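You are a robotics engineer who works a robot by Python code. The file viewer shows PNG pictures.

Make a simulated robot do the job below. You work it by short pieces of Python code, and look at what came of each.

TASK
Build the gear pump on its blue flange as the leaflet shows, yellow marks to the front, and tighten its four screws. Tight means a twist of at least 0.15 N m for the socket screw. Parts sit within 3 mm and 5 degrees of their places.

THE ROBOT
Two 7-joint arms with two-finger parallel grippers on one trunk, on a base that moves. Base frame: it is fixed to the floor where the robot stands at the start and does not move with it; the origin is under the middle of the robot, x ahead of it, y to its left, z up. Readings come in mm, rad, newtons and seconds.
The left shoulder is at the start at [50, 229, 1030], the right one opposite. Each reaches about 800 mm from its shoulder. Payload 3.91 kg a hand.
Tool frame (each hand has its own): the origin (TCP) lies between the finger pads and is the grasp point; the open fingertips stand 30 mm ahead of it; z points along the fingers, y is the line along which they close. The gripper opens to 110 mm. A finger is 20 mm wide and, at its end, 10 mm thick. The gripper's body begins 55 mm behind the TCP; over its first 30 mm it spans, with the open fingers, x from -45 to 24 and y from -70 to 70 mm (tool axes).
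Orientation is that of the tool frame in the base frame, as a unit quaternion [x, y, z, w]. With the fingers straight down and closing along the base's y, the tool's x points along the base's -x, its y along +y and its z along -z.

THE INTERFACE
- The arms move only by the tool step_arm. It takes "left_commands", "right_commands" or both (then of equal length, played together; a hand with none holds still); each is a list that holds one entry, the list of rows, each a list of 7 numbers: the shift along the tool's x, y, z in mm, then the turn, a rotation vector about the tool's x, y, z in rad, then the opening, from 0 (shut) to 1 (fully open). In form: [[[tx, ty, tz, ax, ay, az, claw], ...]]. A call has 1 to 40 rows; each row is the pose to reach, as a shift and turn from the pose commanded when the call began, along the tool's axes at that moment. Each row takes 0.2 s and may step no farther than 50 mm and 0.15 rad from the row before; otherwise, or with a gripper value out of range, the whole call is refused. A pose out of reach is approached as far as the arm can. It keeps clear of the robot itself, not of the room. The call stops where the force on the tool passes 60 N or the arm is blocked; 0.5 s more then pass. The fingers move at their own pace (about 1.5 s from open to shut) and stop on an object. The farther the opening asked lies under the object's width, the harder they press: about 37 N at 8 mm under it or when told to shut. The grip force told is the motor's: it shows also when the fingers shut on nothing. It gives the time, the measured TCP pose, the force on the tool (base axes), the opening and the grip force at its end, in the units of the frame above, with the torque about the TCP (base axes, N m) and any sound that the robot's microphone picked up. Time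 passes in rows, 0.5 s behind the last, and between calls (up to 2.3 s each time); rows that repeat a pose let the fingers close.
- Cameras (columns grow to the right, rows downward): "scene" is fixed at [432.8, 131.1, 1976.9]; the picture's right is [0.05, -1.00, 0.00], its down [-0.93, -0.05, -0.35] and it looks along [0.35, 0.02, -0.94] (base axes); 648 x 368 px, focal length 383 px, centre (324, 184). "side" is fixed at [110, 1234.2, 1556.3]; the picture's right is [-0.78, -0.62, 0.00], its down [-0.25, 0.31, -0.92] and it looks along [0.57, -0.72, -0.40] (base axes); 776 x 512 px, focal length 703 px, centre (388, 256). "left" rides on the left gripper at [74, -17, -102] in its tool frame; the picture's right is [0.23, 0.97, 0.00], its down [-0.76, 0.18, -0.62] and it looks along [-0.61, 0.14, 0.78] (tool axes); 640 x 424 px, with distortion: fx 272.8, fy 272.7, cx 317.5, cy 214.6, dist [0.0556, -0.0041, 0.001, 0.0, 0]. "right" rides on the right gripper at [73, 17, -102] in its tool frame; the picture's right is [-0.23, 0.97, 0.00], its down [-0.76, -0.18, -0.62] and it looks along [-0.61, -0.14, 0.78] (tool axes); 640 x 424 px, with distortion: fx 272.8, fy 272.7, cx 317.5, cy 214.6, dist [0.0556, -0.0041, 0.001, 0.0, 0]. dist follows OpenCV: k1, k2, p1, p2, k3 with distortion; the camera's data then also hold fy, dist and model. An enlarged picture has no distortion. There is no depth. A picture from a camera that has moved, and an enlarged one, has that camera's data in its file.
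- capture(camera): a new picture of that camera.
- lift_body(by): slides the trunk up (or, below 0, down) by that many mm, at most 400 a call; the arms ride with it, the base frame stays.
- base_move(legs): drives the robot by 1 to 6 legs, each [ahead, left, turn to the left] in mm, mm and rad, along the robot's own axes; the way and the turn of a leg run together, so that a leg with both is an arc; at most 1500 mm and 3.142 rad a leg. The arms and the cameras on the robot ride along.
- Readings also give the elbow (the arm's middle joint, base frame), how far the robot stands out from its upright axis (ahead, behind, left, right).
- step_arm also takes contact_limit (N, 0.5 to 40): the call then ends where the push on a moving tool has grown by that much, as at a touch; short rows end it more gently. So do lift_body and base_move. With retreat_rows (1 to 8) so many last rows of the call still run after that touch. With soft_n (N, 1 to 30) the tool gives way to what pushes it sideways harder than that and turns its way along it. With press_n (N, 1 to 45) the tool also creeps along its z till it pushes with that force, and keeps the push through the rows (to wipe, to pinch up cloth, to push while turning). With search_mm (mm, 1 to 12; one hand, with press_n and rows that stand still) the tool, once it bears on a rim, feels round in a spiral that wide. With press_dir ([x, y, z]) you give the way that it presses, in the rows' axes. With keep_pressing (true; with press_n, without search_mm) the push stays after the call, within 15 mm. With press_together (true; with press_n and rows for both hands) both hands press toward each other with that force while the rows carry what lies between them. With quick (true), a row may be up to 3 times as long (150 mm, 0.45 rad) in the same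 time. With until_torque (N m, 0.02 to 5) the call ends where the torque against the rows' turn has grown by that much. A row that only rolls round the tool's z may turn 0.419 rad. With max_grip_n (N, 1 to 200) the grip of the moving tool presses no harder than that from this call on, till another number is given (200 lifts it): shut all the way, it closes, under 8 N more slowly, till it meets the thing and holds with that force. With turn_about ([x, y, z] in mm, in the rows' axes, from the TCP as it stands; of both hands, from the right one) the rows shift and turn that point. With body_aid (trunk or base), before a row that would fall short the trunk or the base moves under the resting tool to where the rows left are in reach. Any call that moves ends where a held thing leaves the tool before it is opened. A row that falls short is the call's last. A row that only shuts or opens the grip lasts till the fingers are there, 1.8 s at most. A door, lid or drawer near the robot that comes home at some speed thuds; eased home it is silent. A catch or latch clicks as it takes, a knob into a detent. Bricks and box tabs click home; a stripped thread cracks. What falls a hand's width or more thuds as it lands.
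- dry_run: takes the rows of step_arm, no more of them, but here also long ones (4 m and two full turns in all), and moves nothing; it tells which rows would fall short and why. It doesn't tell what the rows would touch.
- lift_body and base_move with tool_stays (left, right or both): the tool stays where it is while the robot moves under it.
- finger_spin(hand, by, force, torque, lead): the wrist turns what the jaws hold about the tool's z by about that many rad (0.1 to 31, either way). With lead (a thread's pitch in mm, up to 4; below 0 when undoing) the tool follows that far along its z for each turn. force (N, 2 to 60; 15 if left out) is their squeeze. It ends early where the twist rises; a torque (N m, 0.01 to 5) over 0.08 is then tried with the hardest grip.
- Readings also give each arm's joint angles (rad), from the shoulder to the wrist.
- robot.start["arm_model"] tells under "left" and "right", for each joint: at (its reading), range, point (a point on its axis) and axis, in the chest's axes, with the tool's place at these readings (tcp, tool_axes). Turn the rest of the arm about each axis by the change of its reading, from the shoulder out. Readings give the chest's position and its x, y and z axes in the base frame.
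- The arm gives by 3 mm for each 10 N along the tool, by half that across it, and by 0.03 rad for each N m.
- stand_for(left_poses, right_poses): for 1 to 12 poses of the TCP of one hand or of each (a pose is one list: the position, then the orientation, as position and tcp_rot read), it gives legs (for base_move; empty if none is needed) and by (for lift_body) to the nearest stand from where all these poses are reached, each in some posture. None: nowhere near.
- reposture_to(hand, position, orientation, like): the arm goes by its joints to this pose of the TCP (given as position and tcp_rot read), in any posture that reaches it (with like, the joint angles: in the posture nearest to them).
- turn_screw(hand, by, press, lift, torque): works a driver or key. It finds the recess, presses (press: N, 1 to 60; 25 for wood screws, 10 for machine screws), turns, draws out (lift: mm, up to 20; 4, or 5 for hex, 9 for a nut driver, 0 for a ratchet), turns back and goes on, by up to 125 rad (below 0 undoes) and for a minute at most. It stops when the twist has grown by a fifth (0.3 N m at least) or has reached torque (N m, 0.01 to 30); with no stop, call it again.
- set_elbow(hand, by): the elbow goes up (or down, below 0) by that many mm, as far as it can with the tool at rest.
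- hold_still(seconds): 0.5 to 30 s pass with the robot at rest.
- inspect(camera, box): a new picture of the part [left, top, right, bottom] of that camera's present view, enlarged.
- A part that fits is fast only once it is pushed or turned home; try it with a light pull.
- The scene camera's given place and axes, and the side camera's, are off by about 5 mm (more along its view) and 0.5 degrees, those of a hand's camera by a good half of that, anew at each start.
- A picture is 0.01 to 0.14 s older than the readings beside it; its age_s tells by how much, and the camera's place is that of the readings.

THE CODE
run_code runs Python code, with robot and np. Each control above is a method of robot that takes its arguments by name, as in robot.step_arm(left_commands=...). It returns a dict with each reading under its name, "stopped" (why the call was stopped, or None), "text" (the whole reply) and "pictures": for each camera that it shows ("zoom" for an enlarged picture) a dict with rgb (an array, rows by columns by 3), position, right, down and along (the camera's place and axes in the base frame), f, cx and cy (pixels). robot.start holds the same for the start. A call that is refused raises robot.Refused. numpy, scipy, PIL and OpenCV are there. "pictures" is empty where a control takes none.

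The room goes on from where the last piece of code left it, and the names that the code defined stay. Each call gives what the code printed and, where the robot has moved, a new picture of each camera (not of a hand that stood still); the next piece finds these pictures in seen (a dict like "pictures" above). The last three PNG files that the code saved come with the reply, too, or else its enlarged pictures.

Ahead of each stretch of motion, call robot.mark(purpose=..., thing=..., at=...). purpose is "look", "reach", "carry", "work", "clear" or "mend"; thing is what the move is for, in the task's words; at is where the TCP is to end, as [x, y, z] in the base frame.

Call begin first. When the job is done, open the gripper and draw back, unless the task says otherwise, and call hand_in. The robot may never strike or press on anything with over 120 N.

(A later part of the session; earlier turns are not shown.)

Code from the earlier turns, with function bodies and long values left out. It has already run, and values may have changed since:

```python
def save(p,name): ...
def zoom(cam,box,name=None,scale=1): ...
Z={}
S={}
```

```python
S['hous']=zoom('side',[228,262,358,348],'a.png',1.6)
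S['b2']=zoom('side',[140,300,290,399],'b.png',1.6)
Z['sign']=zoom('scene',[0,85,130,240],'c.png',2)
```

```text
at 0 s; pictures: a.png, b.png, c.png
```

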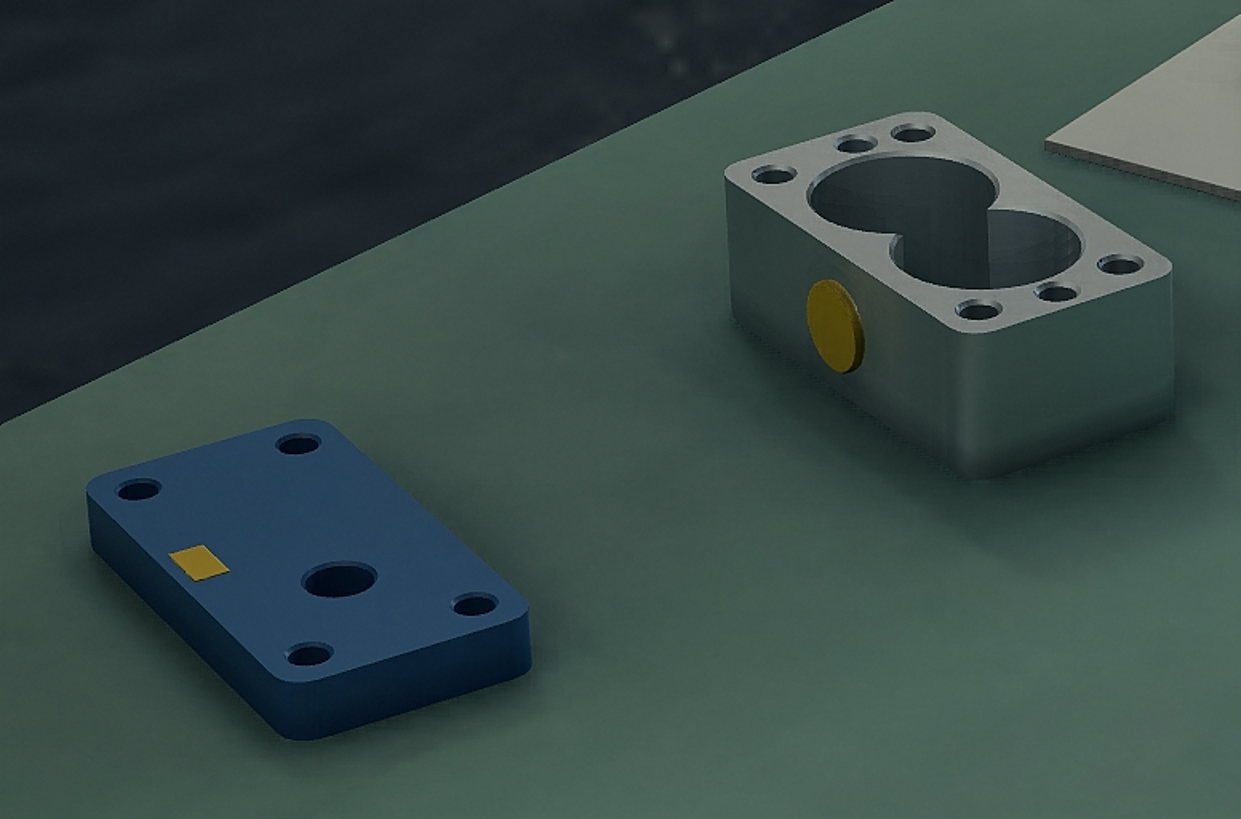

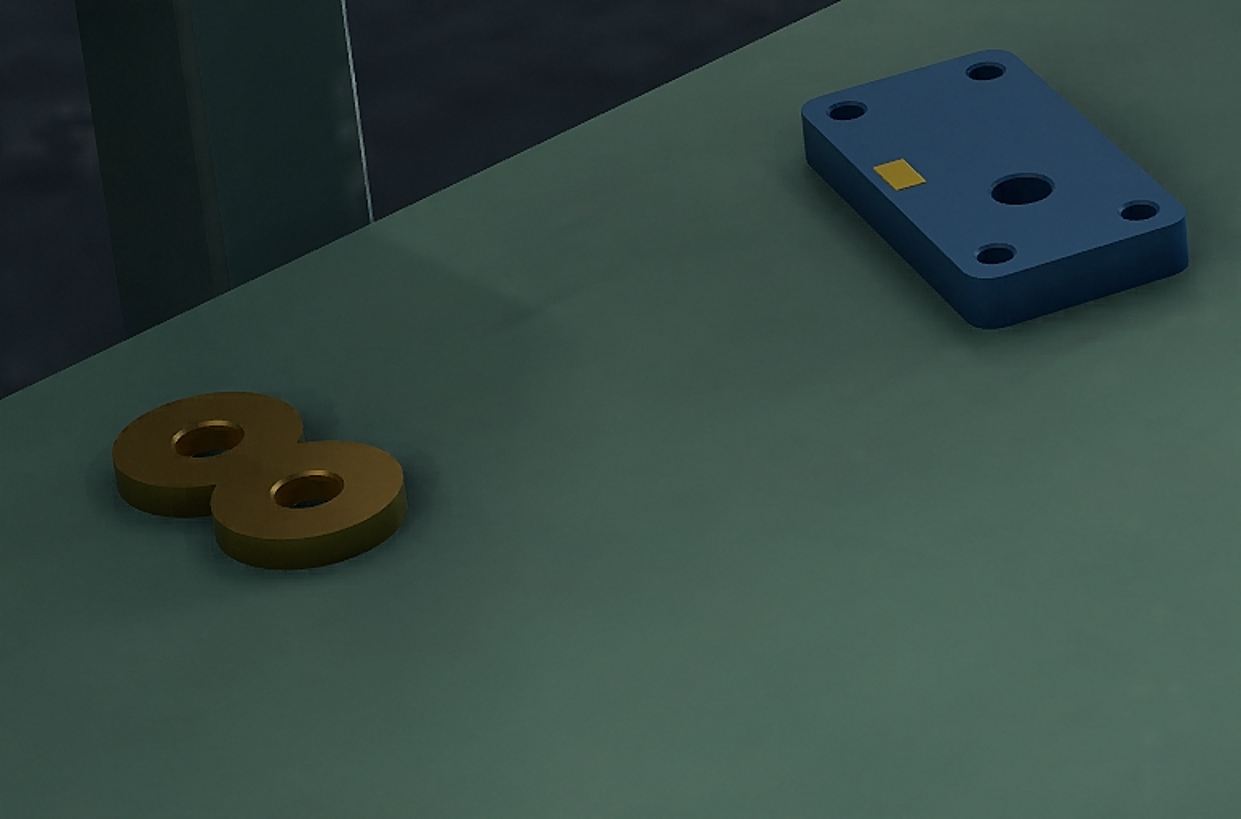

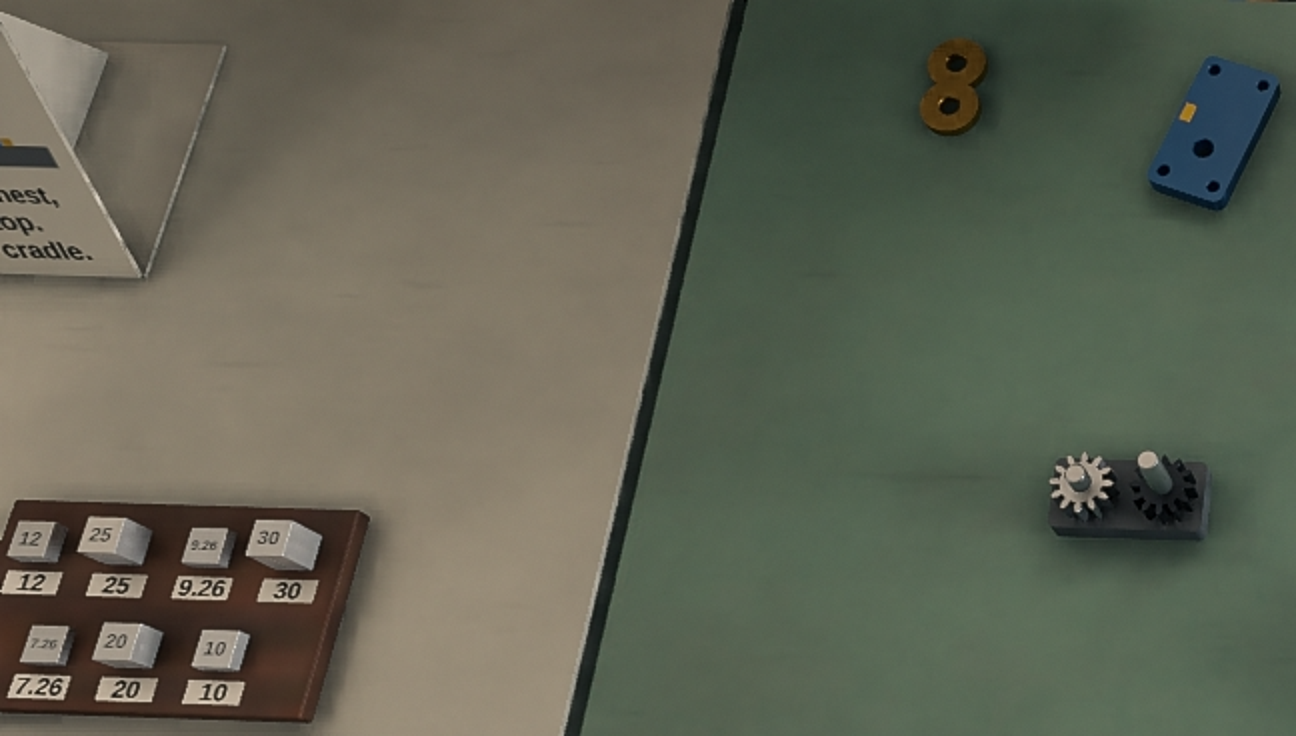

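```python
np.set_printoptions(precision=2,suppress=True,linewidth=160)
from scipy.spatial.transform import Rotation as Rot
from scipy.optimize import least_squares
def nrm(p,uv,s): # normalised image coordinates from displayed px
    return np.array([((uv[0]+0.5)/s-p['cx'])/p['f'],((uv[1]+0.5)/s-p['cy'])/p['f']])
def camR(p):
    M=np.array([p['right'],p['down'],p['along']]).T
    U,_,Vt=np.linalg.svd(M); return U@Vt
def tri(rays):
    A=np.zeros((3,3));b=np.zeros(3)
    for o,d in rays:
        d=d/np.linalg.norm(d);M=np.eye(3)-np.outer(d,d);A+=M;b+=M@o
    x=np.linalg.solve(A,b)
    return x,[np.linalg.norm(np.cross(x-o,d/np.linalg.norm(d))) for o,d in rays]
C={
'fBL':('fl',(373.5,290),'fl',(368,423.5)),'fPL':('fl',(357,348),'fl',(420,451)),'fFL':('fl',(363.5,451),'fl',(530,482)),
'fL':('fl',(481.5,373),'fl',(516,401)),'fR':('fl',(639.5,379),'fl',(606.5,332.5)),'fBR':('fl',(755,302),'fl',(591,258)),
'fPR':('fl',(766,383),'fl',(677,279)),'fFR':('fl',(749.5,464),'fl',(748.5,311)),
'pBL':('fl',(243,198),'fl',(163,521)),'pFL':('fl',(216,577),'fl',(557,668)),'pFR':('fl',(895,598),'fl',(937,354)),
'bBL':('fl',(275,228),'fl',(223,502)),'bFL':('fl',(254,538),'fl',(541,620)),'bFR':('fl',(856,558),'fl',(881,346)),
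'cL':('fl',(268,370),'fl',(387,509)),'cR':('fl',(853,388),'fl',(725,253)),
'pin1':('rack',(252.5,280),'rack',(347.5,373)),'pin2':('rack',(419,284.5),'rack',(426,324.5)),
's1':('rack',(591,277),'rack',(502,249)),'s2':('rack',(759,282),'rack',(575,204.5)),'s3':('rack',(928,287),'rack',(645,160.5)),'s4':('rack',(1097,292),'rack',(713,118.5)),
'rh1':('rack',(238,321),'rack',(343,470)),'rh2':('rack',(401.5,326),'rack',(420.5,419)),
'idl':('gear',(155,353),'gear',(390,463)),'drv':('gear',(320,321),'gear',(543,253)),'key':('gear',(1067,281.5),'gear',(887.5,154)),
'hFL':('hous',(890.5,228.5),'hous',(774,174.5)),'hPL':('hous',(983,242.5),'hous',(856,144)),'hBL':('hous',(1031,267),'hous',(913,133)),
'hFR':('hous',(778.5,516),'hous',(978,309.5)),'hPR':('hous',(846,546),'hous',(1056,291.5)),'hBR':('hous',(922,556),'hous',(1120,264)),
'cFL':('hous',(270.5,151),'hous',(139,489)),'cBL':('hous',(402,193.5),'hous',(298,444)),'cS':('hous',(241,364),'hous',(339.5,579)),
'cFR':('hous',(132.5,424),'hous',(310,654)),'cBR':('hous',(266.5,468),'hous',(475,603.5)),
'b1a':('b1',(691,316.5),'rack',(973.5,657)),'b1b':('b1',(589.5,429),'rack',(1028.5,721)),
'b2a':('b2',(278.5,235),'b2',(208,438)),'b2b':('b2',(260,351),'b2',(307,489))}
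OBS=[]
P0={}
for k,(a,ua,b,ub) in C.items():
    na=nrm(Z[a],ua,2);nb=nrm(S[b],ub,1.6)
    OBS.append(('scene',None,k,na));OBS.append(('side',None,k,nb))
    x,e=tri([(Z[a]['position'],camR(Z[a])@np.r_[na,1]),(S[b]['position'],camR(S[b])@np.r_[nb,1])])
    P0[k]=x;print(k,x,np.round(e,2))
for c in ['left','right']:
    print({a:b for a,b in robot.start['pictures'][c].items() if a!='rgb'})
H0={}
H0['fl']=zoom('left',[185,150,305,230],'a.png',2)
H0['b1']=zoom('left',[30,100,150,180],'b.png',2)
H0['rfl']=zoom('right',[460,130,640,290],'c.png',2)
print({a:b for a,b in H0['fl'].items() if a!='rgb'})
```

```text
fBL [738.02 223.89 877.53] [3.71 3.71]
fPL [723.99 226.54 877.5 ] [3.57 3.57]
fFL [700.09 223.18 877.54] [3.66 3.66]
fL [719.59 197.6  877.7 ] [3.56 3.56]
fR [720.23 161.43 877.64] [3.63 3.63]
fBR [739.73 135.95 877.78] [3.57 3.57]
fPR [720.77 132.47 877.75] [3.57 3.57]
fFR [701.74 135.3  877.86] [3.65 3.65]
pBL [763.69 257.9  860.81] [4.15 4.15]
pFL [672.69 255.86 861.04] [3.48 3.48]
pFR [675.86 100.41 861.65] [3.21 3.21]
bBL [755.46 249.24 864.42] [3.84 3.84]
bFL [681.54 247.65 864.49] [3.6 3.6]
bFR [684.06 109.81 864.75] [3.34 3.34]
cL [718.39 246.75 875.41] [3.71 3.71]
cR [721.05 112.43 875.48] [3.35 3.35]
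pin1 [853.26  -7.68 908.78] [3.57 3.57]
pin2 [854.06 -47.65 908.8 ] [3.37 3.37]
s1 [854.83 -87.13 917.39] [3.37 3.37]
s2 [ 855.61 -127.1   917.31] [3.24 3.24]
s3 [ 856.46 -167.18  917.44] [3.25 3.25]
s4 [ 857.29 -207.28  917.45] [3.19 3.19]
rh1 [853.22  -7.86 880.66] [3.54 3.54]
rh2 [854.   -47.91 880.89] [3.55 3.55]
idl [824.93 447.76 901.78] [4.25 4.25]
drv [826.01 395.82 930.  ] [3.84 3.84]
key [879.41 198.4  852.41] [4.19 4.19]
hFL [1124.55  237.43  882.11] [4.63 4.63]
hPL [1121.48  213.3   882.13] [4.46 4.46]
hBL [1114.96  200.56  882.2 ] [4.56 4.56]
hFR [1039.39  259.37  882.26] [4.57 4.57]
hPR [1031.82  241.78  882.29] [4.58 4.58]
hBR [1029.86  222.5   882.43] [4.48 4.48]
cFL [1154.52  405.52  858.9 ] [5.21 5.21]
cBL [1143.39  369.33  858.86] [5.18 5.18]
cS [1089.86  405.56  858.85] [5.16 5.16]
cFR [1070.54  431.4   858.86] [5.06 5.06]
cBR [1059.3   395.12  859.14] [4.95 4.95]
b1a [694.5  -60.28 855.28] [3.34 3.34]
b1b [667.28 -36.86 855.19] [3.45 3.45]
b2a [1155.1   595.25  852.41] [5.83 5.83]
b2b [1119.44  594.17  852.14] [5.77 5.77]
{'position': array([ 433.4,  260.8, 1253.8]), 'right': array([-0.23,  0.97, -0.  ]), 'down': array([0.76, 0.18, 0.62]), 'along': array([ 0.61,  0.14, -0.78]), 'f': 272.8, 'cx': 317.5, 'cy': 214.6, 'fy': 272.7, 'dist': array([ 0.06, -0.  ,  0.  ,  0.  ,  0.  ]), 'model': 'radial', 'age_s': 0.09}
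{'position': array([ 417.8, -231.6, 1206.9]), 'right': array([0.23, 0.97, 0.  ]), 'down': array([ 0.76, -0.18,  0.62]), 'along': array([ 0.61, -0.14, -0.78]), 'f': 272.8, 'cx': 317.5, 'cy': 214.6, 'fy': 272.7, 'dist': array([ 0.06, -0.  ,  0.  ,  0.  ,  0.  ]), 'model': 'radial', 'age_s': 0.064}
{'position': array([ 433.4,  260.8, 1253.8]), 'right': array([-0.23,  0.97, -0.  ]), 'down': array([0.76, 0.18, 0.62]), 'along': array([ 0.61,  0.14, -0.78]), 'f': 1442.3, 'cx': 698.7, 'cy': 340.9, 'age_s': 0.09}
at 0 s; pictures: a.png, b.png, c.png
```

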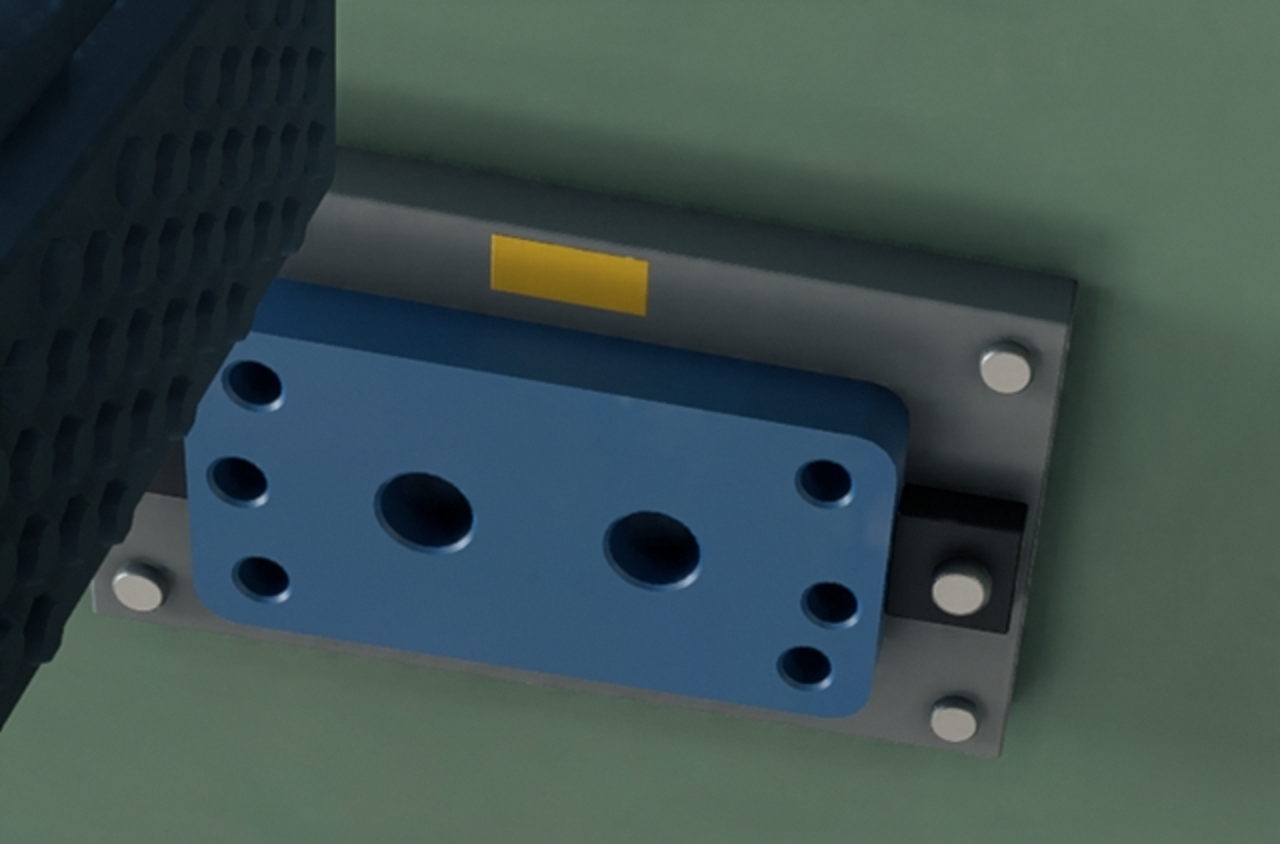

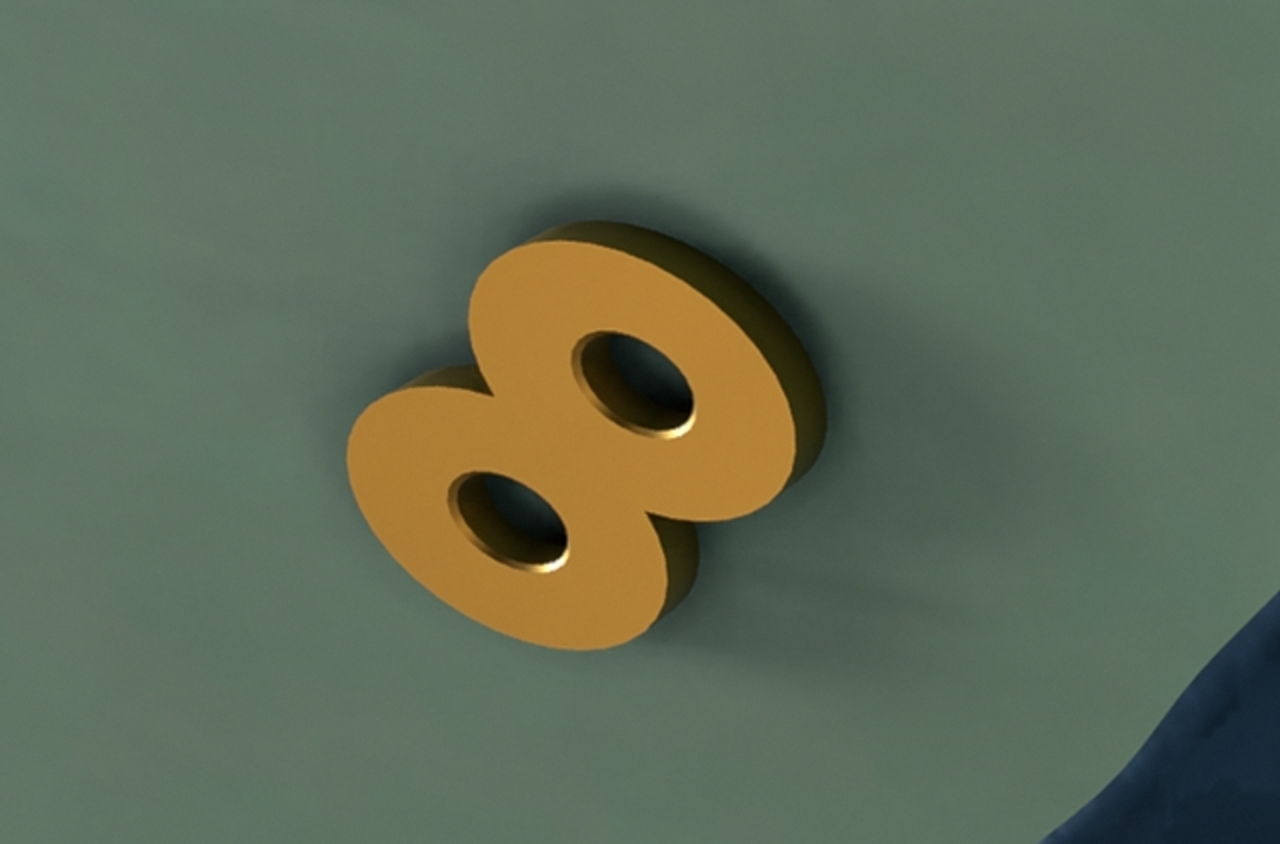

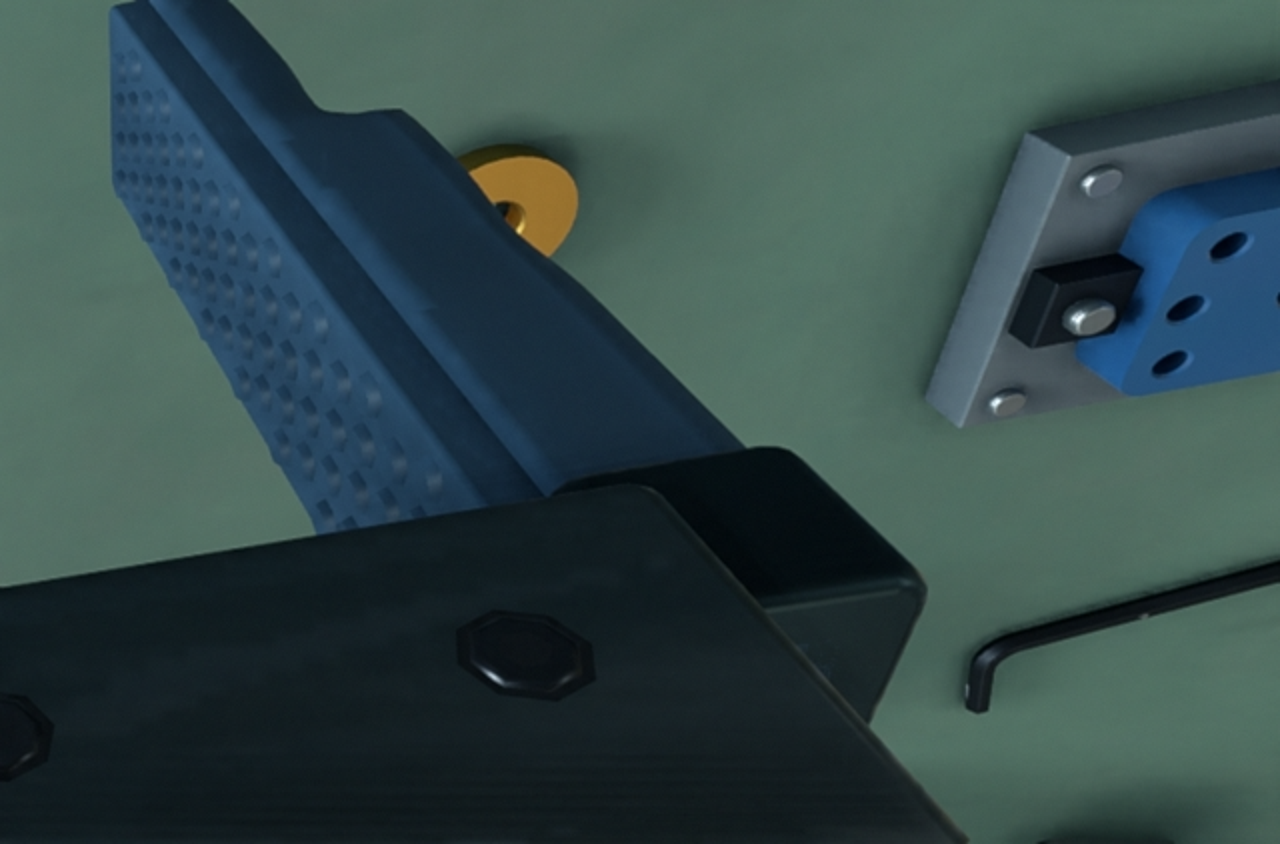

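```python
st=robot.start
np.set_printoptions(precision=3,suppress=True,linewidth=160)
for c in ['left','right']:
    p=st['pictures'][c]
    R=Rot.from_quat(st[c+'_tcp_rot']).as_matrix()
    print(c,st[c+'_position'],st[c+'_tcp_rot'],R.T@(p['position']-np.array(st[c+'_position'])));print(R.T@camR(p))
r=robot.capture(camera='right');print(r.keys());print(r['text'])
def Rdown(yaw,tilt=0):
    # yaw 0: closing along base y, camera on the robot's side; tilt>0: fingers lean ahead (away from the camera side)
    return Rot.from_euler('z',yaw).as_matrix()@Rot.from_euler('y',-tilt).as_matrix()@np.diag([-1.,1,-1])
def pose(p,R): return list(map(float,p))+list(map(float,Rot.from_matrix(R).as_quat()))
d=np.deg2rad
print(Rdown(0,d(30)))
for nm,pp,R in [('hous',[1077,230,890],Rdown(d(-14))),('cover',[1107,400,880],Rdown(d(-17))),('b2',[1137,595,880],Rdown(d(2)))]:
    print(nm,robot.stand_for(left_poses=[pose(pp,R)])['text'])
print(robot.stand_for(left_poses=[pose([1077,230,890],Rdown(d(-14))),pose([1107,400,880],Rdown(d(-17))),pose([1137,595,880],Rdown(0)),pose([720,180,920],Rdown(d(91)))])['text'])
print(robot.stand_for(right_poses=[pose([853,-8,920],Rdown(0)),pose([857,-207,940],Rdown(0)),pose([720,226,930],Rdown(0))])['text'])
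```

```text
left [506.9, 277.8, 1151.6] [-0.001, 1.0, 0.0, 0.0] [  73.534  -16.853 -102.2  ]
[[ 0.225 -0.762 -0.607]
 [ 0.974  0.176  0.14 ]
 [ 0.001 -0.623  0.782]]
right [490.8, -245.9, 1103.9] [0.0, 1.0, -0.001, 0.001] [  72.794   14.094 -103.174]
[[-0.228 -0.763 -0.605]
 [ 0.974 -0.18  -0.139]
 [-0.003 -0.621  0.784]]
dict_keys(['stopped', 'text', 'taken', 'pictures'])
taken
[[-0.866  0.     0.5  ]
 [ 0.     1.     0.   ]
 [-0.5    0.    -0.866]]
hous legs: [[375.0, 225.0, 0.0], [0.0, 0.0, -1.571]]
by: -100.0
cover legs: [[375.0, 375.0, 0.0], [0.0, 0.0, -1.571]]
by: -100.0
b2 legs: None
by: None
legs: None
by: None
legs: [[375.0, 75.0, 0.0]]
by: 0.0
at 0 s; pictures: scene, side
```

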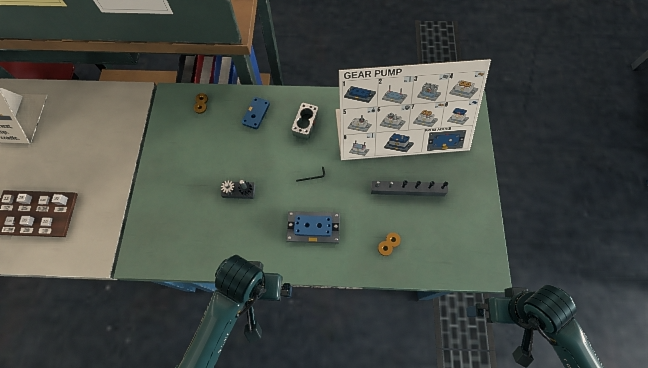

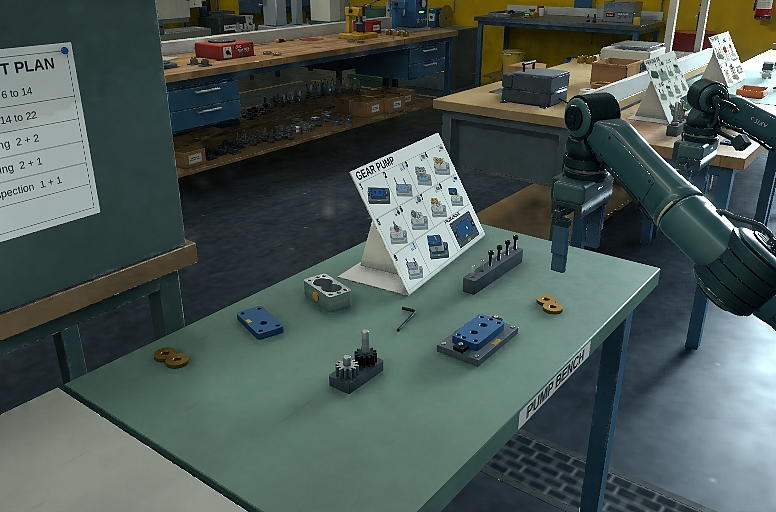

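```python
VIEWS={'scene':dict(cam='scene',pos=np.array(Z['fl']['position']),R=camR(Z['fl'])),'side':dict(cam='side',pos=np.array(S['fl']['position']),R=camR(S['fl']))}
OB=[(c,k,n,1.0/ (4900 if c=='scene' else 6300)) for c,_,k,n in OBS]
def addview(name,cam,p):
    VIEWS[name]=dict(cam=cam,pos=np.array(p['position'],float),R=camR(p))
def addobs(view,p,s,dct,px=1.0):
    for k,uv in dct.items(): OB.append((view,k,nrm(p,uv,s),px/(p['f']*s)))
addview('L0','left',H0['fl']);addview('R0','right',H0['rfl'])
addobs('L0',H0['fl'],2,{'fFR':(253,385.5),'fPR':(238,481),'fBR':(261.5,579),'fR':(425,512),'fL':(652,550),'fFL':(824.5,483),'fPL':(830,604.5),'fBL':(805,668),'bFL':(1005,370.5),'cL':(958,595),'pFL':(1068,323),'pBL':(1000,758),'bBL':(953,721)},1.2)
addobs('L0',H0['b1'],2,{'b1b':(633.5,384),'b1a':(508,521)},2.5)
addobs('R0',H0['rfl'],2,{'fFR':(1228,246),'fPR':(1185,308.5),'fBR':(1169,363),'bFR':(1104,182),'cR':(1094,318),'pFR':(1070,156),'key':(1144,616)},1.5)
LEVEL=[['fBL','fPL','fFL','fL','fR','fBR','fPR','fFR'],['b1a','b1b','b2a','b2b'],['s1','s2','s3','s4'],['pin1','pin2'],['hFL','hPL','hBL','hFR','hPR','hBR'],['cFL','cBL','cS','cFR','cBR']]
CAL={c:np.zeros(6) for c in ['scene','side','left','right']}
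DV={}
PT=dict(P0)
def campose(pos,R,cam,dv=None,cal=None):
    c=(cal or CAL)[cam]
    R2=R@Rot.from_rotvec(c[3:]).as_matrix(); p2=pos+R@c[:3]
    if dv is not None:
        R2=Rot.from_rotvec(dv[3:]).as_matrix()@R2
        arm=R@np.array([0,0,125.])
        p2=p2+dv[:3]-np.cross(dv[3:],arm)
    return p2,R2
EXTRA=[]
def bundle(verbose=True,sv=(0.4,0.0015)):
    cams=list(CAL);hv=[v for v in VIEWS if VIEWS[v]['cam'] in('left','right')];pts=[k for k in PT if sum(o[1]==k for o in OB)>0]
    x0=np.concatenate([CAL[c] for c in cams]+[DV.get(v,np.zeros(6)) for v in hv]+[PT[k] for k in pts])
    sc=np.concatenate([[1,1,1,.002,.002,.002]]*(len(cams)+len(hv))+[[1,1,1]]*len(pts))
    def unp(x):
        cal={c:x[6*i:6*i+6] for i,c in enumerate(cams)};o=6*len(cams)
        dv={v:x[o+6*i:o+6*i+6] for i,v in enumerate(hv)};o+=6*len(hv)
        pt={k:x[o+3*i:o+3*i+3] for i,k in enumerate(pts)}
        return cal,dv,pt
    idx={v:[o for o in OB if o[0]==v] for v in VIEWS}
    NN={v:np.array([o[2] for o in idx[v]]) for v in VIEWS};SS={v:np.array([o[3] for o in idx[v]]) for v in VIEWS}
    def res(x,det=False):
        cal,dv,pt=unp(x);r=[];D={}
        for v,V in VIEWS.items():
            if not idx[v]: continue
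            p,R=campose(V['pos'],V['R'],V['cam'],dv.get(v),cal)
            q=(np.array([pt[o[1]] for o in idx[v]])-p)@R
            e=(q[:,:2]/q[:,2:]-NN[v])/SS[v][:,None];r.append(e.ravel());D[v]=e
        if det: return D
        for c in cams:
            s=np.array([5,5,8,.009,.009,.009]) if c in('scene','side') else np.array([3,3,3,.005,.005,.005])
            r.append(cal[c]/s)
        for v in hv: r.append(dv[v]/np.array([sv[0]]*3+[sv[1]]*3))
        for g in LEVEL:
            z=np.array([pt[k][2] for k in g if k in pt]);r.append((z-z.mean())/0.1)
        for f in EXTRA: r.append(np.atleast_1d(f(pt,cal)))
        return np.concatenate(r)
    s=least_squares(res,x0,x_scale=sc,loss='soft_l1',f_scale=2.0,max_nfev=30)
    cal,dv,pt=unp(s.x);CAL.update(cal);DV.update(dv);PT.update(pt)
    if verbose:
        for c in cams: print(c,cal[c][:3].round(2),np.rad2deg(cal[c][3:]).round(3))
        for v,e in res(s.x,True).items():
            print(v,'rms',np.sqrt((e**2).mean()).round(2),[(o[1],ee.round(1).tolist()) for o,ee in zip(idx[v],e) if np.abs(ee).max()>2.5], (dv[v][:3].round(2),np.rad2deg(dv[v][3:]).round(2)) if v in dv else '')
    return s
s=bundle()
for k in PT: print(k,PT[k].round(1))
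def ray(p,cam,uv,s=1,dv=None):
    o,R=campose(np.array(p['position'],float),camR(p),cam,dv);return o,R@np.r_[nrm(p,uv,s),1]
def onz(p,cam,uv,z,s=1,dv=None):
    o,dd=ray(p,cam,uv,s,dv);return o+dd*(z-o[2])/dd[2]
sc0=st['pictures']['scene'];sd0=st['pictures']['side']
zt=PT['b1a'][2]-8
for uv in [(113,277),(510,290),(156,83),(484,89),(341,160),(471,150)]: print(uv,onz(sc0,'scene',uv,zt).round(0))
print(tri([ray(sc0,'scene',(339,70)),ray(sd0,'side',(350,172))]),tri([ray(sc0,'scene',(491,59)),ray(sd0,'side',(439,133))]))
```

```text
scene [ 2.62 -0.04  0.39] [ 0.422 -0.475  0.002]
side [-1.03  3.17 -0.69] [ 0.004 -0.142 -0.027]
left [-0.16 -1.12 -0.96] [ 0.138 -0.156 -0.069]
right [ 1.06  1.52 -0.04] [ 0.192 -0.231 -0.008]
scene rms 0.45 [] 
side rms 0.31 [] 
L0 rms 0.53 [] (array([-0.02, -0.01,  0.  ]), array([-0.02,  0.01, -0.  ]))
R0 rms 0.41 [] (array([0.02, 0.01, 0.02]), array([-0.01,  0.02, -0.01]))
fBL [743.2 230.  876.5]
fPL [729.1 232.6 876.4]
fFL [705.2 229.2 876.4]
fL [724.8 203.5 876.4]
fR [725.5 167.5 876.4]
fBR [745.1 141.9 876.4]
fPR [726.1 138.5 876.4]
fFR [707.1 141.1 876.4]
pBL [768.9 264.4 860.2]
pFL [677.6 262.1 860.1]
pFR [681.1 106.5 860.5]
bBL [760.5 255.4 863.3]
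bFL [686.5 253.8 863.4]
bFR [689.4 115.7 863.3]
cL [723.6 252.8 874.5]
cR [726.4 118.4 874.2]
pin1 [859.1  -1.9 907.3]
pin2 [859.9 -41.9 907.3]
s1 [860.8 -81.4 915.8]
s2 [ 861.6 -121.3  915.8]
s3 [ 862.5 -161.4  915.8]
s4 [ 863.4 -201.4  915.8]
rh1 [859.1  -1.9 879.3]
rh2 [859.9 -41.9 879.5]
idl [829.5 454.3 901.7]
drv [830.7 402.1 929.6]
key [884.8 205.  851.9]
hFL [1130.6  244.1  882. ]
hPL [1127.5  219.9  882. ]
hBL [1121.   207.2  882. ]
hFR [1045.2  265.9  882. ]
hPR [1037.6  248.3  882. ]
hBR [1035.7  229.   882. ]
cFL [1160.3  412.7  859.4]
cBL [1149.1  376.4  859.4]
cS [1095.3  412.7  859.4]
cFR [1075.9  438.5  859.4]
cBR [1064.8  402.1  859.4]
b1a [700.3 -54.3 853.6]
b1b [673.  -30.9 853.6]
b2a [1160.4  602.8  853.6]
b2b [1124.4  601.7  853.6]
(113, 277) [545. 757. 846.]
(510, 290) [ 573. -387.  846.]
(156, 83) [1218.  776.  846.]
(484, 89) [1252. -377.  846.]
(341, 160) [954. 110. 846.]
(471, 150) [1012. -313.  846.]
(array([1102.339,  130.593, 1109.537]), [np.float64(0.552375133339046), np.float64(0.5523751333390464)]) (array([1159.208, -288.198, 1109.104]), [np.float64(2.029010718513576), np.float64(2.029010718513703)])
at 0 s; pictures: none, as the robot has not moved
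```

```python
AM=st['arm_model']
def _rot(a,t):
    K=np.array([[0,-a[2],a[1]],[a[2],0,-a[0]],[-a[1],a[0],0]]);return np.eye(3)+np.sin(t)*K+(1-np.cos(t))*K@K
for h in AM:
    AM[h]['A']=np.array(AM[h]['axis']);AM[h]['A']/=np.linalg.norm(AM[h]['A'],axis=1)[:,None]
    AM[h]['P']=np.array(AM[h]['point']);AM[h]['rg']=np.array(AM[h]['range'])
def fk(h,q,full=False):
    m=AM[h];R=np.eye(3);t=np.zeros(3);ax=[];pt=[]
    for i in range(7):
        ax.append(R@m['A'][i]);pt.append(R@m['P'][i]+t)
        Ri=_rot(m['A'][i],q[i]-m['at'][i]);t=R@(m['P'][i]-Ri@m['P'][i])+t;R=R@Ri
    p=R@np.array(m['tcp'])+t;Rt=R@np.array(m['tool_axes']).T
    return (p,Rt,np.array(ax),np.array(pt)) if full else (p,Rt)
def ik(h,p,R,q0,n=150):
    q=np.array(q0,float);rg=AM[h]['rg']
    for it in range(n):
        pp,RR,ax,pt=fk(h,q,True)
        e=np.r_[(p-pp)/300,Rot.from_matrix(R@RR.T).as_rotvec()]
        J=np.r_[np.cross(ax,pp-pt).T/300,ax.T]
        Ji=J.T@np.linalg.inv(J@J.T+1e-3*np.eye(6))
        mid=rg.mean(1);hw=(rg[:,1]-rg[:,0])/2
        g=-((q-mid)/hw)**5*0.15 if it<n-30 else np.zeros(7)
        dq=Ji@e+(np.eye(7)-Ji@J)@g
        dq*=min(1,0.3/max(1e-9,np.abs(dq).max()));q=np.clip(q+dq,rg[:,0],rg[:,1])
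    pp,RR,ax,pt=fk(h,q,True)
    return q,np.linalg.norm(p-pp),np.linalg.norm(Rot.from_matrix(R@RR.T).as_rotvec()),pt[3]
def chk(h,p,R,base,cz=1030,q0=None):
    Rb=Rot.from_euler('z',base[2]).as_matrix();o=np.array([base[0],base[1],cz])
    q,e,er,el=ik(h,Rb.T@(np.array(p)-o),Rb.T@R,AM[h]['at'] if q0 is None else q0)
    return q.round(2),round(e,1),round(er,3),(Rb@el+o).round(0)
for b in [(330,150,0),(400,200,0)]:
    print(b)
    for h,pp,y in [('right',[859,-2,925],0),('right',[863,-201,940],0),('right',[729,233,940],0),('right',[729,233,940],90),('right',[687,-43,880],-40),('right',[725,185,945],90),('left',[725,185,945],-90),('left',[725,185,945],90),('left',[725,185,945],0),('left',[830,454,925],0)]:
        print(h,pp,y,chk(h,pp,Rdown(d(y)),b))
```

```text
(330, 150, 0)
right [859, -2, 925] 0 (array([ 1.85,  0.52, -1.73,  1.4 , -1.33,  1.59, -2.28]), np.float64(0.0), np.float64(0.0), array([ 649., -216., 1104.]))
right [863, -201, 940] 0 (array([ 1.87,  0.88, -1.72,  1.31, -1.41,  1.7 , -2.72]), np.float64(0.0), np.float64(0.0), array([ 584., -306., 1089.]))
right [729, 233, 940] 0 (array([ 1.96,  0.01, -1.7 ,  1.47, -1.17,  1.49, -1.71]), np.float64(0.0), np.float64(0.0), array([ 668.,  -61., 1145.]))
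right [729, 233, 940] 90 (array([ 1.63, -0.02, -1.31,  1.47, -1.54,  1.83, -3.  ]), np.float64(0.1), np.float64(0.209), array([ 689.,  -55., 1052.]))
right [687, -43, 880] -40 (array([ 1.82,  0.95, -1.71,  2.2 , -1.41,  1.54, -1.2 ]), np.float64(0.0), np.float64(0.0), array([ 570., -320., 1076.]))
right [725, 185, 945] 90 (array([ 1.59,  0.13, -1.26,  1.63, -1.53,  1.88, -3.  ]), np.float64(0.1), np.float64(0.193), array([ 690.,  -99., 1043.]))
left [725, 185, 945] -90 (array([ 1.52,  0.32, -1.17,  1.81, -1.53,  1.95, -3.  ]), np.float64(0.1), np.float64(0.23), array([ 680.,  460., 1022.]))
left [725, 185, 945] 90 (array([ 2.01,  0.38, -1.73,  1.8 , -1.17,  1.49, -0.2 ]), np.float64(0.0), np.float64(0.0), array([ 649.,  475., 1153.]))
left [725, 185, 945] 0 (array([ 1.99,  0.38, -1.71,  1.8 , -1.19,  1.5 , -1.76]), np.float64(0.0), np.float64(0.0), array([ 651.,  476., 1148.]))
left [830, 454, 925] 0 (array([ 1.86,  0.92, -1.72,  1.55, -1.4 ,  1.66, -2.51]), np.float64(0.0), np.float64(0.0), array([ 577.,  613., 1085.]))
(400, 200, 0)
right [859, -2, 925] 0 (array([ 1.9 ,  0.79, -1.73,  1.76, -1.33,  1.6 , -2.18]), np.float64(0.0), np.float64(0.0), array([ 671., -236., 1101.]))
right [863, -201, 940] 0 (array([ 1.9 ,  1.16, -1.69,  1.58, -1.44,  1.75, -2.72]), np.float64(0.0), np.float64(0.0), array([ 587., -305., 1073.]))
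right [729, 233, 940] 0 (array([ 2.02,  0.18, -1.67,  1.87, -1.15,  1.43, -1.51]), np.float64(0.0), np.float64(0.0), array([ 728.,  -66., 1163.]))
right [729, 233, 940] 90 (array([ 1.8 ,  0.18, -1.46,  1.87, -1.31,  1.65, -3.  ]), np.float64(0.0), np.float64(0.005), array([ 750.,  -66., 1102.]))
right [687, -43, 880] -40 (array([ 1.76,  1.25, -1.6 ,  2.46, -1.41,  1.62, -1.23]), np.float64(0.0), np.float64(0.0), array([ 564., -317., 1052.]))
right [725, 185, 945] 90 (array([ 1.76,  0.33, -1.4 ,  2.  , -1.31,  1.71, -3.  ]), np.float64(0.0), np.float64(0.012), array([ 744., -112., 1089.]))
left [725, 185, 945] -90 (array([ 1.81,  0.24, -1.45,  1.92, -1.29,  1.65, -3.  ]), np.float64(0.0), np.float64(0.003), array([ 747.,  483., 1105.]))
left [725, 185, 945] 90 (array([ 2.05,  0.24, -1.68,  1.92, -1.13,  1.43,  0.05]), np.float64(0.0), np.float64(0.0), array([ 722.,  484., 1169.]))
left [725, 185, 945] 0 (array([ 2.04,  0.24, -1.67,  1.92, -1.14,  1.44, -1.51]), np.float64(0.0), np.float64(0.0), array([ 724.,  484., 1166.]))
left [830, 454, 925] 0 (array([ 1.9 ,  0.98, -1.71,  1.89, -1.36,  1.65, -2.24]), np.float64(0.0), np.float64(0.0), array([ 629.,  676., 1088.]))
at 0 s; pictures: none, as the robot has not moved
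```

```python
robot.mark(purpose='reach',thing='dowel pins in the rack',at=[731,-96,1104])
r=robot.base_move(legs=[[240,150,0]]);print(r['text'])
```

```text
t: 2.2
left_position: [747.0, 428.6, 1150.2]
left_tcp_rot: [0.0, 1.0, 0.0, 0.0]
left_wrist_force: [0.1, -0.1, 0.2]
left_ft_torque: [0.01, -0.01, 0.0]
left_gripper_width: 109.9
left_finger_force: 0.0
left_joint angles: [2.292, 0.564, -1.831, 0.998, -1.126, 2.011, -2.686]
left_elbow: [499.0, 530.1, 1204.3]
right_position: [729.5, -94.4, 1103.0]
right_tcp_rot: [0.0, 1.0, -0.001, 0.001]
right_wrist_force: [0.5, 0.0, 0.1]
right_ft_torque: [-0.02, -0.03, -0.01]
right_gripper_width: 110.0
right_finger_force: 0.1
right_joint angles: [2.103, 0.66, -1.559, 1.272, -1.244, 2.011, -2.45]
right_elbow: [509.4, -250.7, 1160.1]
trunk travel left (down, up): [-250.0, 253.0]
robot x, y, heading: [236.1, 150.6, -0.005]
stands out: [553.0, 295.0, 444.0, 465.0]
chest position: [239.3, 151.8, 1029.1]
chest axes: [[1.0, -0.0013, -0.0001], [0.0013, 1.0, -0.0002], [0.0001, 0.0002, 1.0]]
at 2 s; pictures: scene, right, left, side
```

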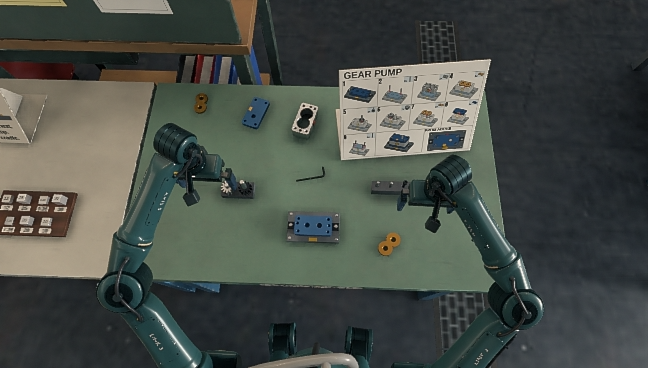

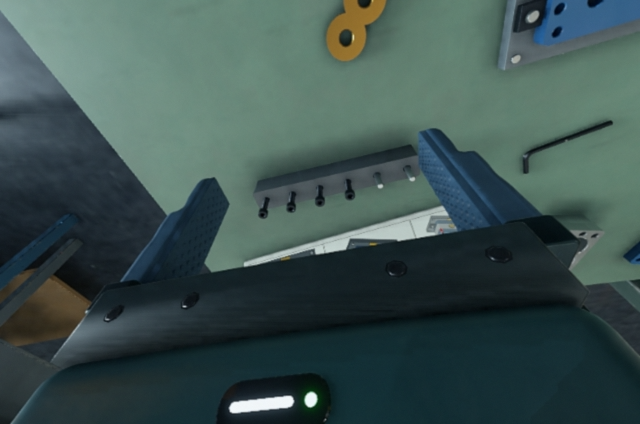

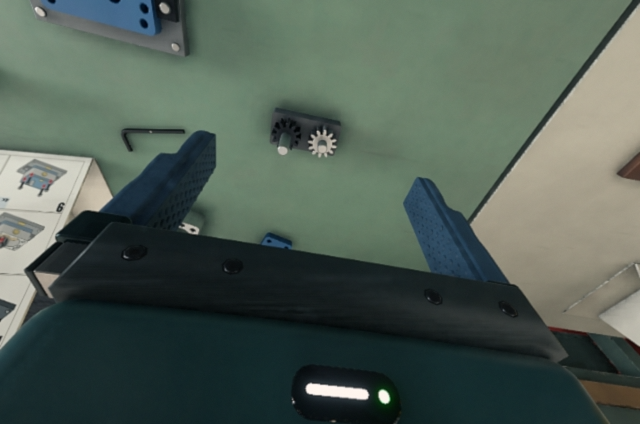

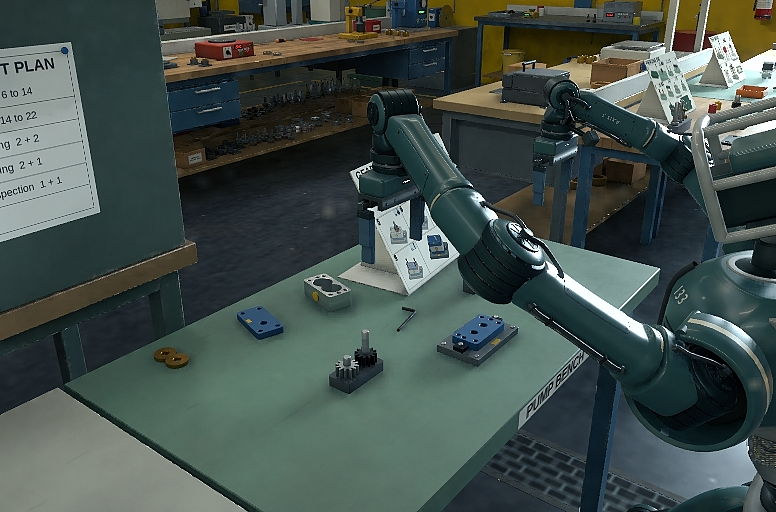

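```python
p1=zoom('scene',[180,270,450,368],'a.png',2)
p2=zoom('side',[560,90,776,512],'b.png',2)
print(r['text'][:10])
for c in ['left','right']:
    p=seen[c]
    R=Rot.from_quat(r[c+'_tcp_rot']).as_matrix()
    print(c,R.T@(p['position']-np.array(r[c+'_position'])))
```

```text
t: 2.2
lef
left [  74.5  -17.7 -103.5]
right [  72.192   14.992 -103.975]
at 2 s; pictures: a.png, b.png
```

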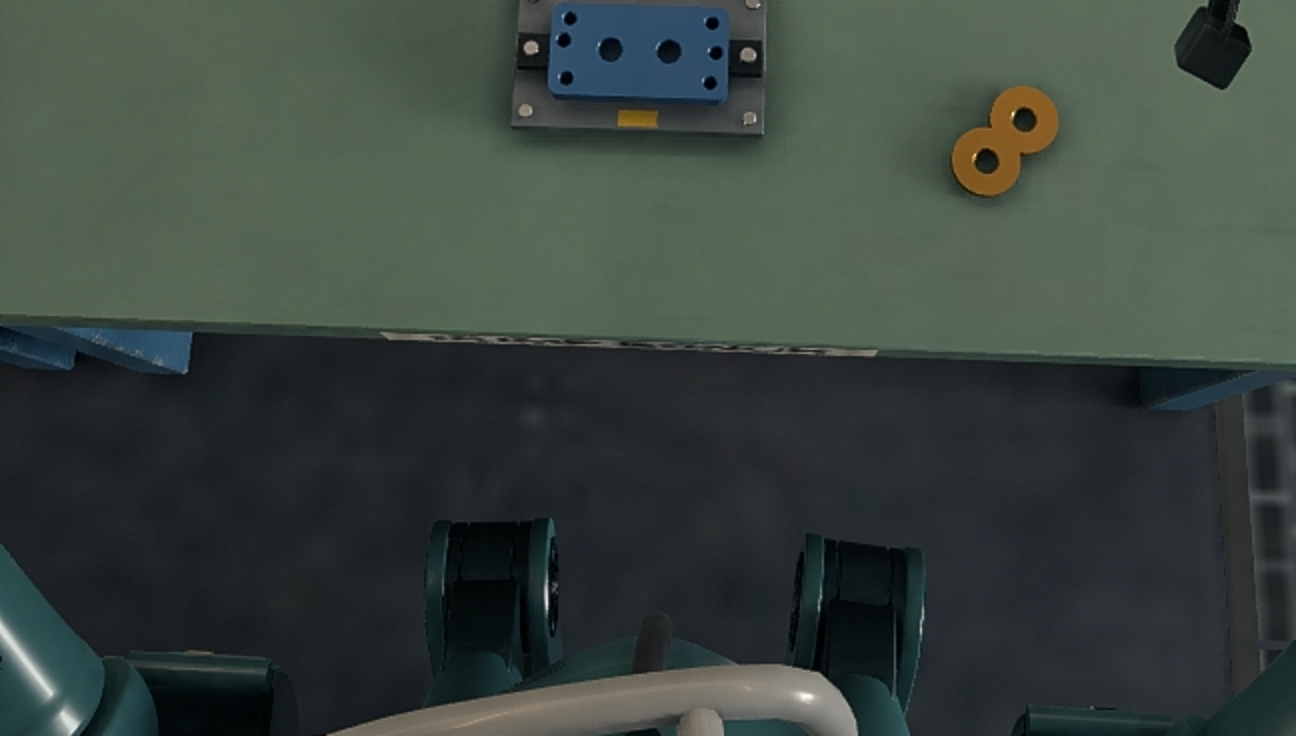

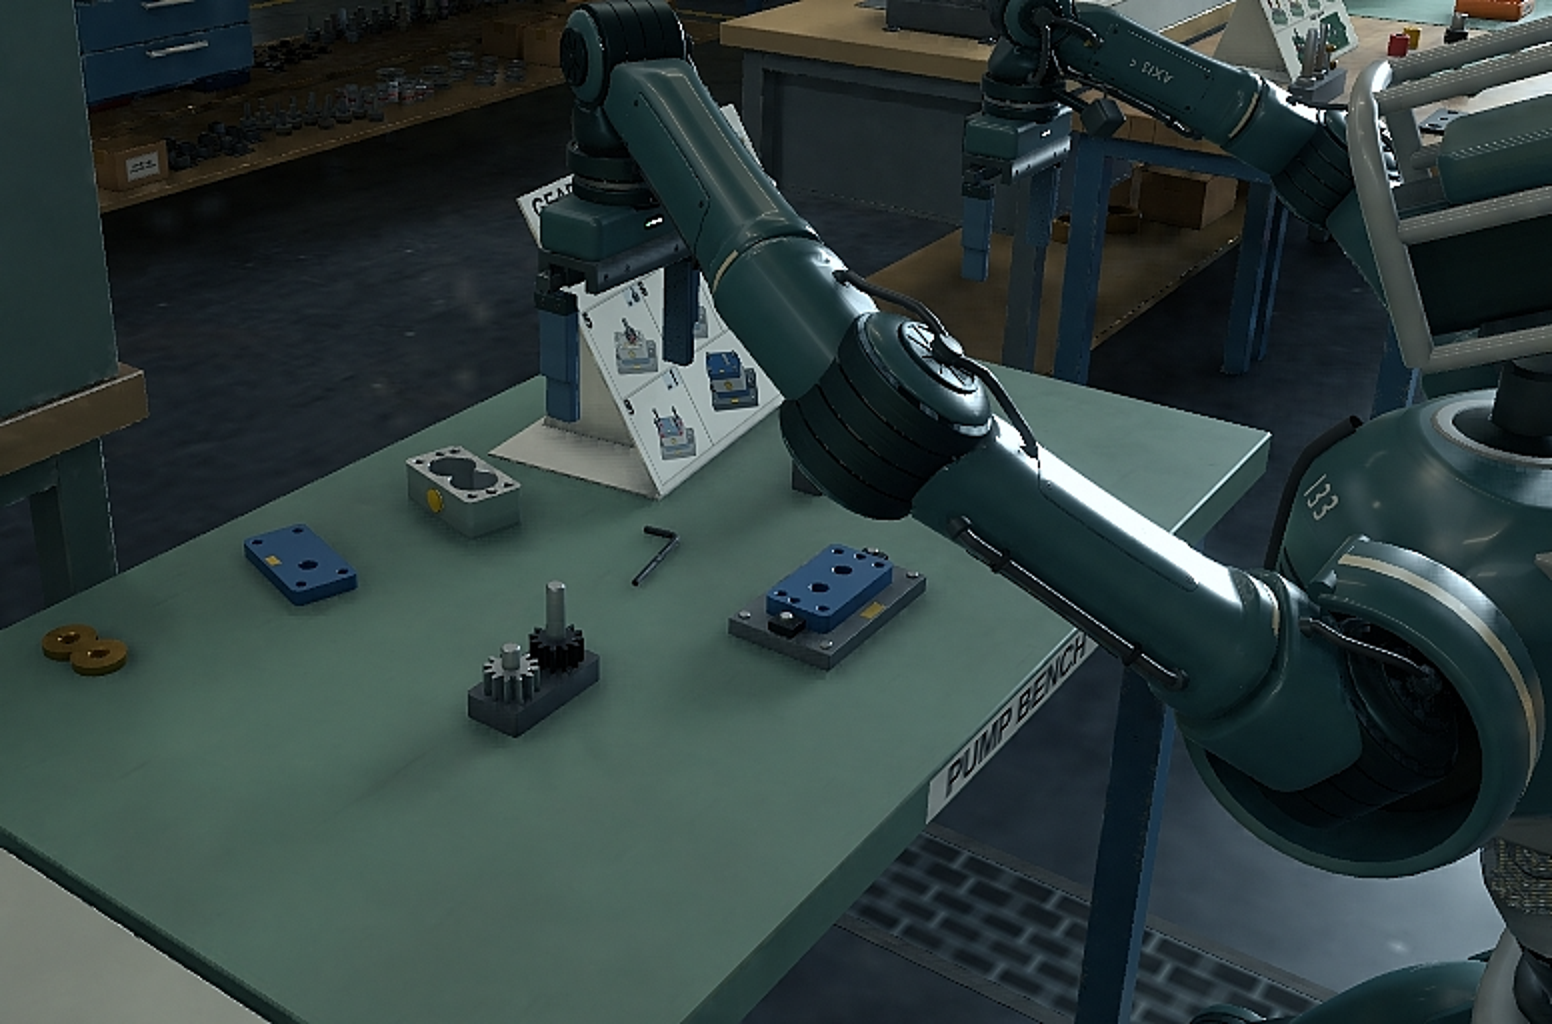

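```python
def atxy(p,cam,uv,s,xy):
    o,dd=ray(p,cam,uv,s);t=((np.array(xy)-o[:2])@dd[:2])/(dd[:2]@dd[:2]);x=o+t*dd;return x.round(0),np.linalg.norm(x[:2]-xy).round(0)
for nm,uv in [('neck',(1520,420)),('chestfront',(1285,560)),('chest low',(1480,830)),('waist top',(1485,845)),('waist bot',(1505,912)),('pelvis',(1475,1000)),('thigh',(1400,975)),('knee',(1210,1012))]:
    print(nm,atxy(p2,'side',uv,2,(239,151)),atxy(p2,'side',uv,2,(400,280)))
print('knee',tri([ray(p1,'scene',(495,560),2),ray(p2,'side',(1230,1015),2)]))
print('leg',onz(p1,'scene',(188,373),0,2),onz(p1,'scene',(1150,408),0,2))
H1={}
H1['rack']=zoom('right',[245,115,425,235],'a.png',2)
H1['rfl']=zoom('right',[440,0,640,175],'b.png',2)
H1['gear']=zoom('left',[250,90,360,165],'c.png',2)
```

```text
neck (array([ 270.,  156., 1132.]), np.float64(32.0)) (array([ 255.,  258., 1172.]), np.float64(146.0))
chestfront (array([ 382.,  188., 1012.]), np.float64(148.0)) (array([ 361.,  270., 1054.]), np.float64(41.0))
chest low (array([239., 151., 841.]), np.float64(0.0)) (array([226., 259., 912.]), np.float64(175.0))
waist top (array([234., 150., 831.]), np.float64(5.0)) (array([222., 260., 903.]), np.float64(179.0))
waist bot (array([214., 149., 785.]), np.float64(26.0)) (array([203., 261., 864.]), np.float64(198.0))
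pelvis (array([218., 149., 707.]), np.float64(21.0)) (array([207., 261., 794.]), np.float64(194.0))
thigh (array([265., 155., 706.]), np.float64(27.0)) (array([250., 258., 787.]), np.float64(151.0))
knee (array([378., 187., 630.]), np.float64(144.0)) (array([357., 269., 702.]), np.float64(44.0))
knee (array([387.897, 257.502, 690.139]), [np.float64(39.7782630940231), np.float64(39.778263094022954)])
leg [586.151 677.26    0.   ] [ 607.399 -320.587   -0.   ]
at 2 s; pictures: a.png, b.png, c.png
```

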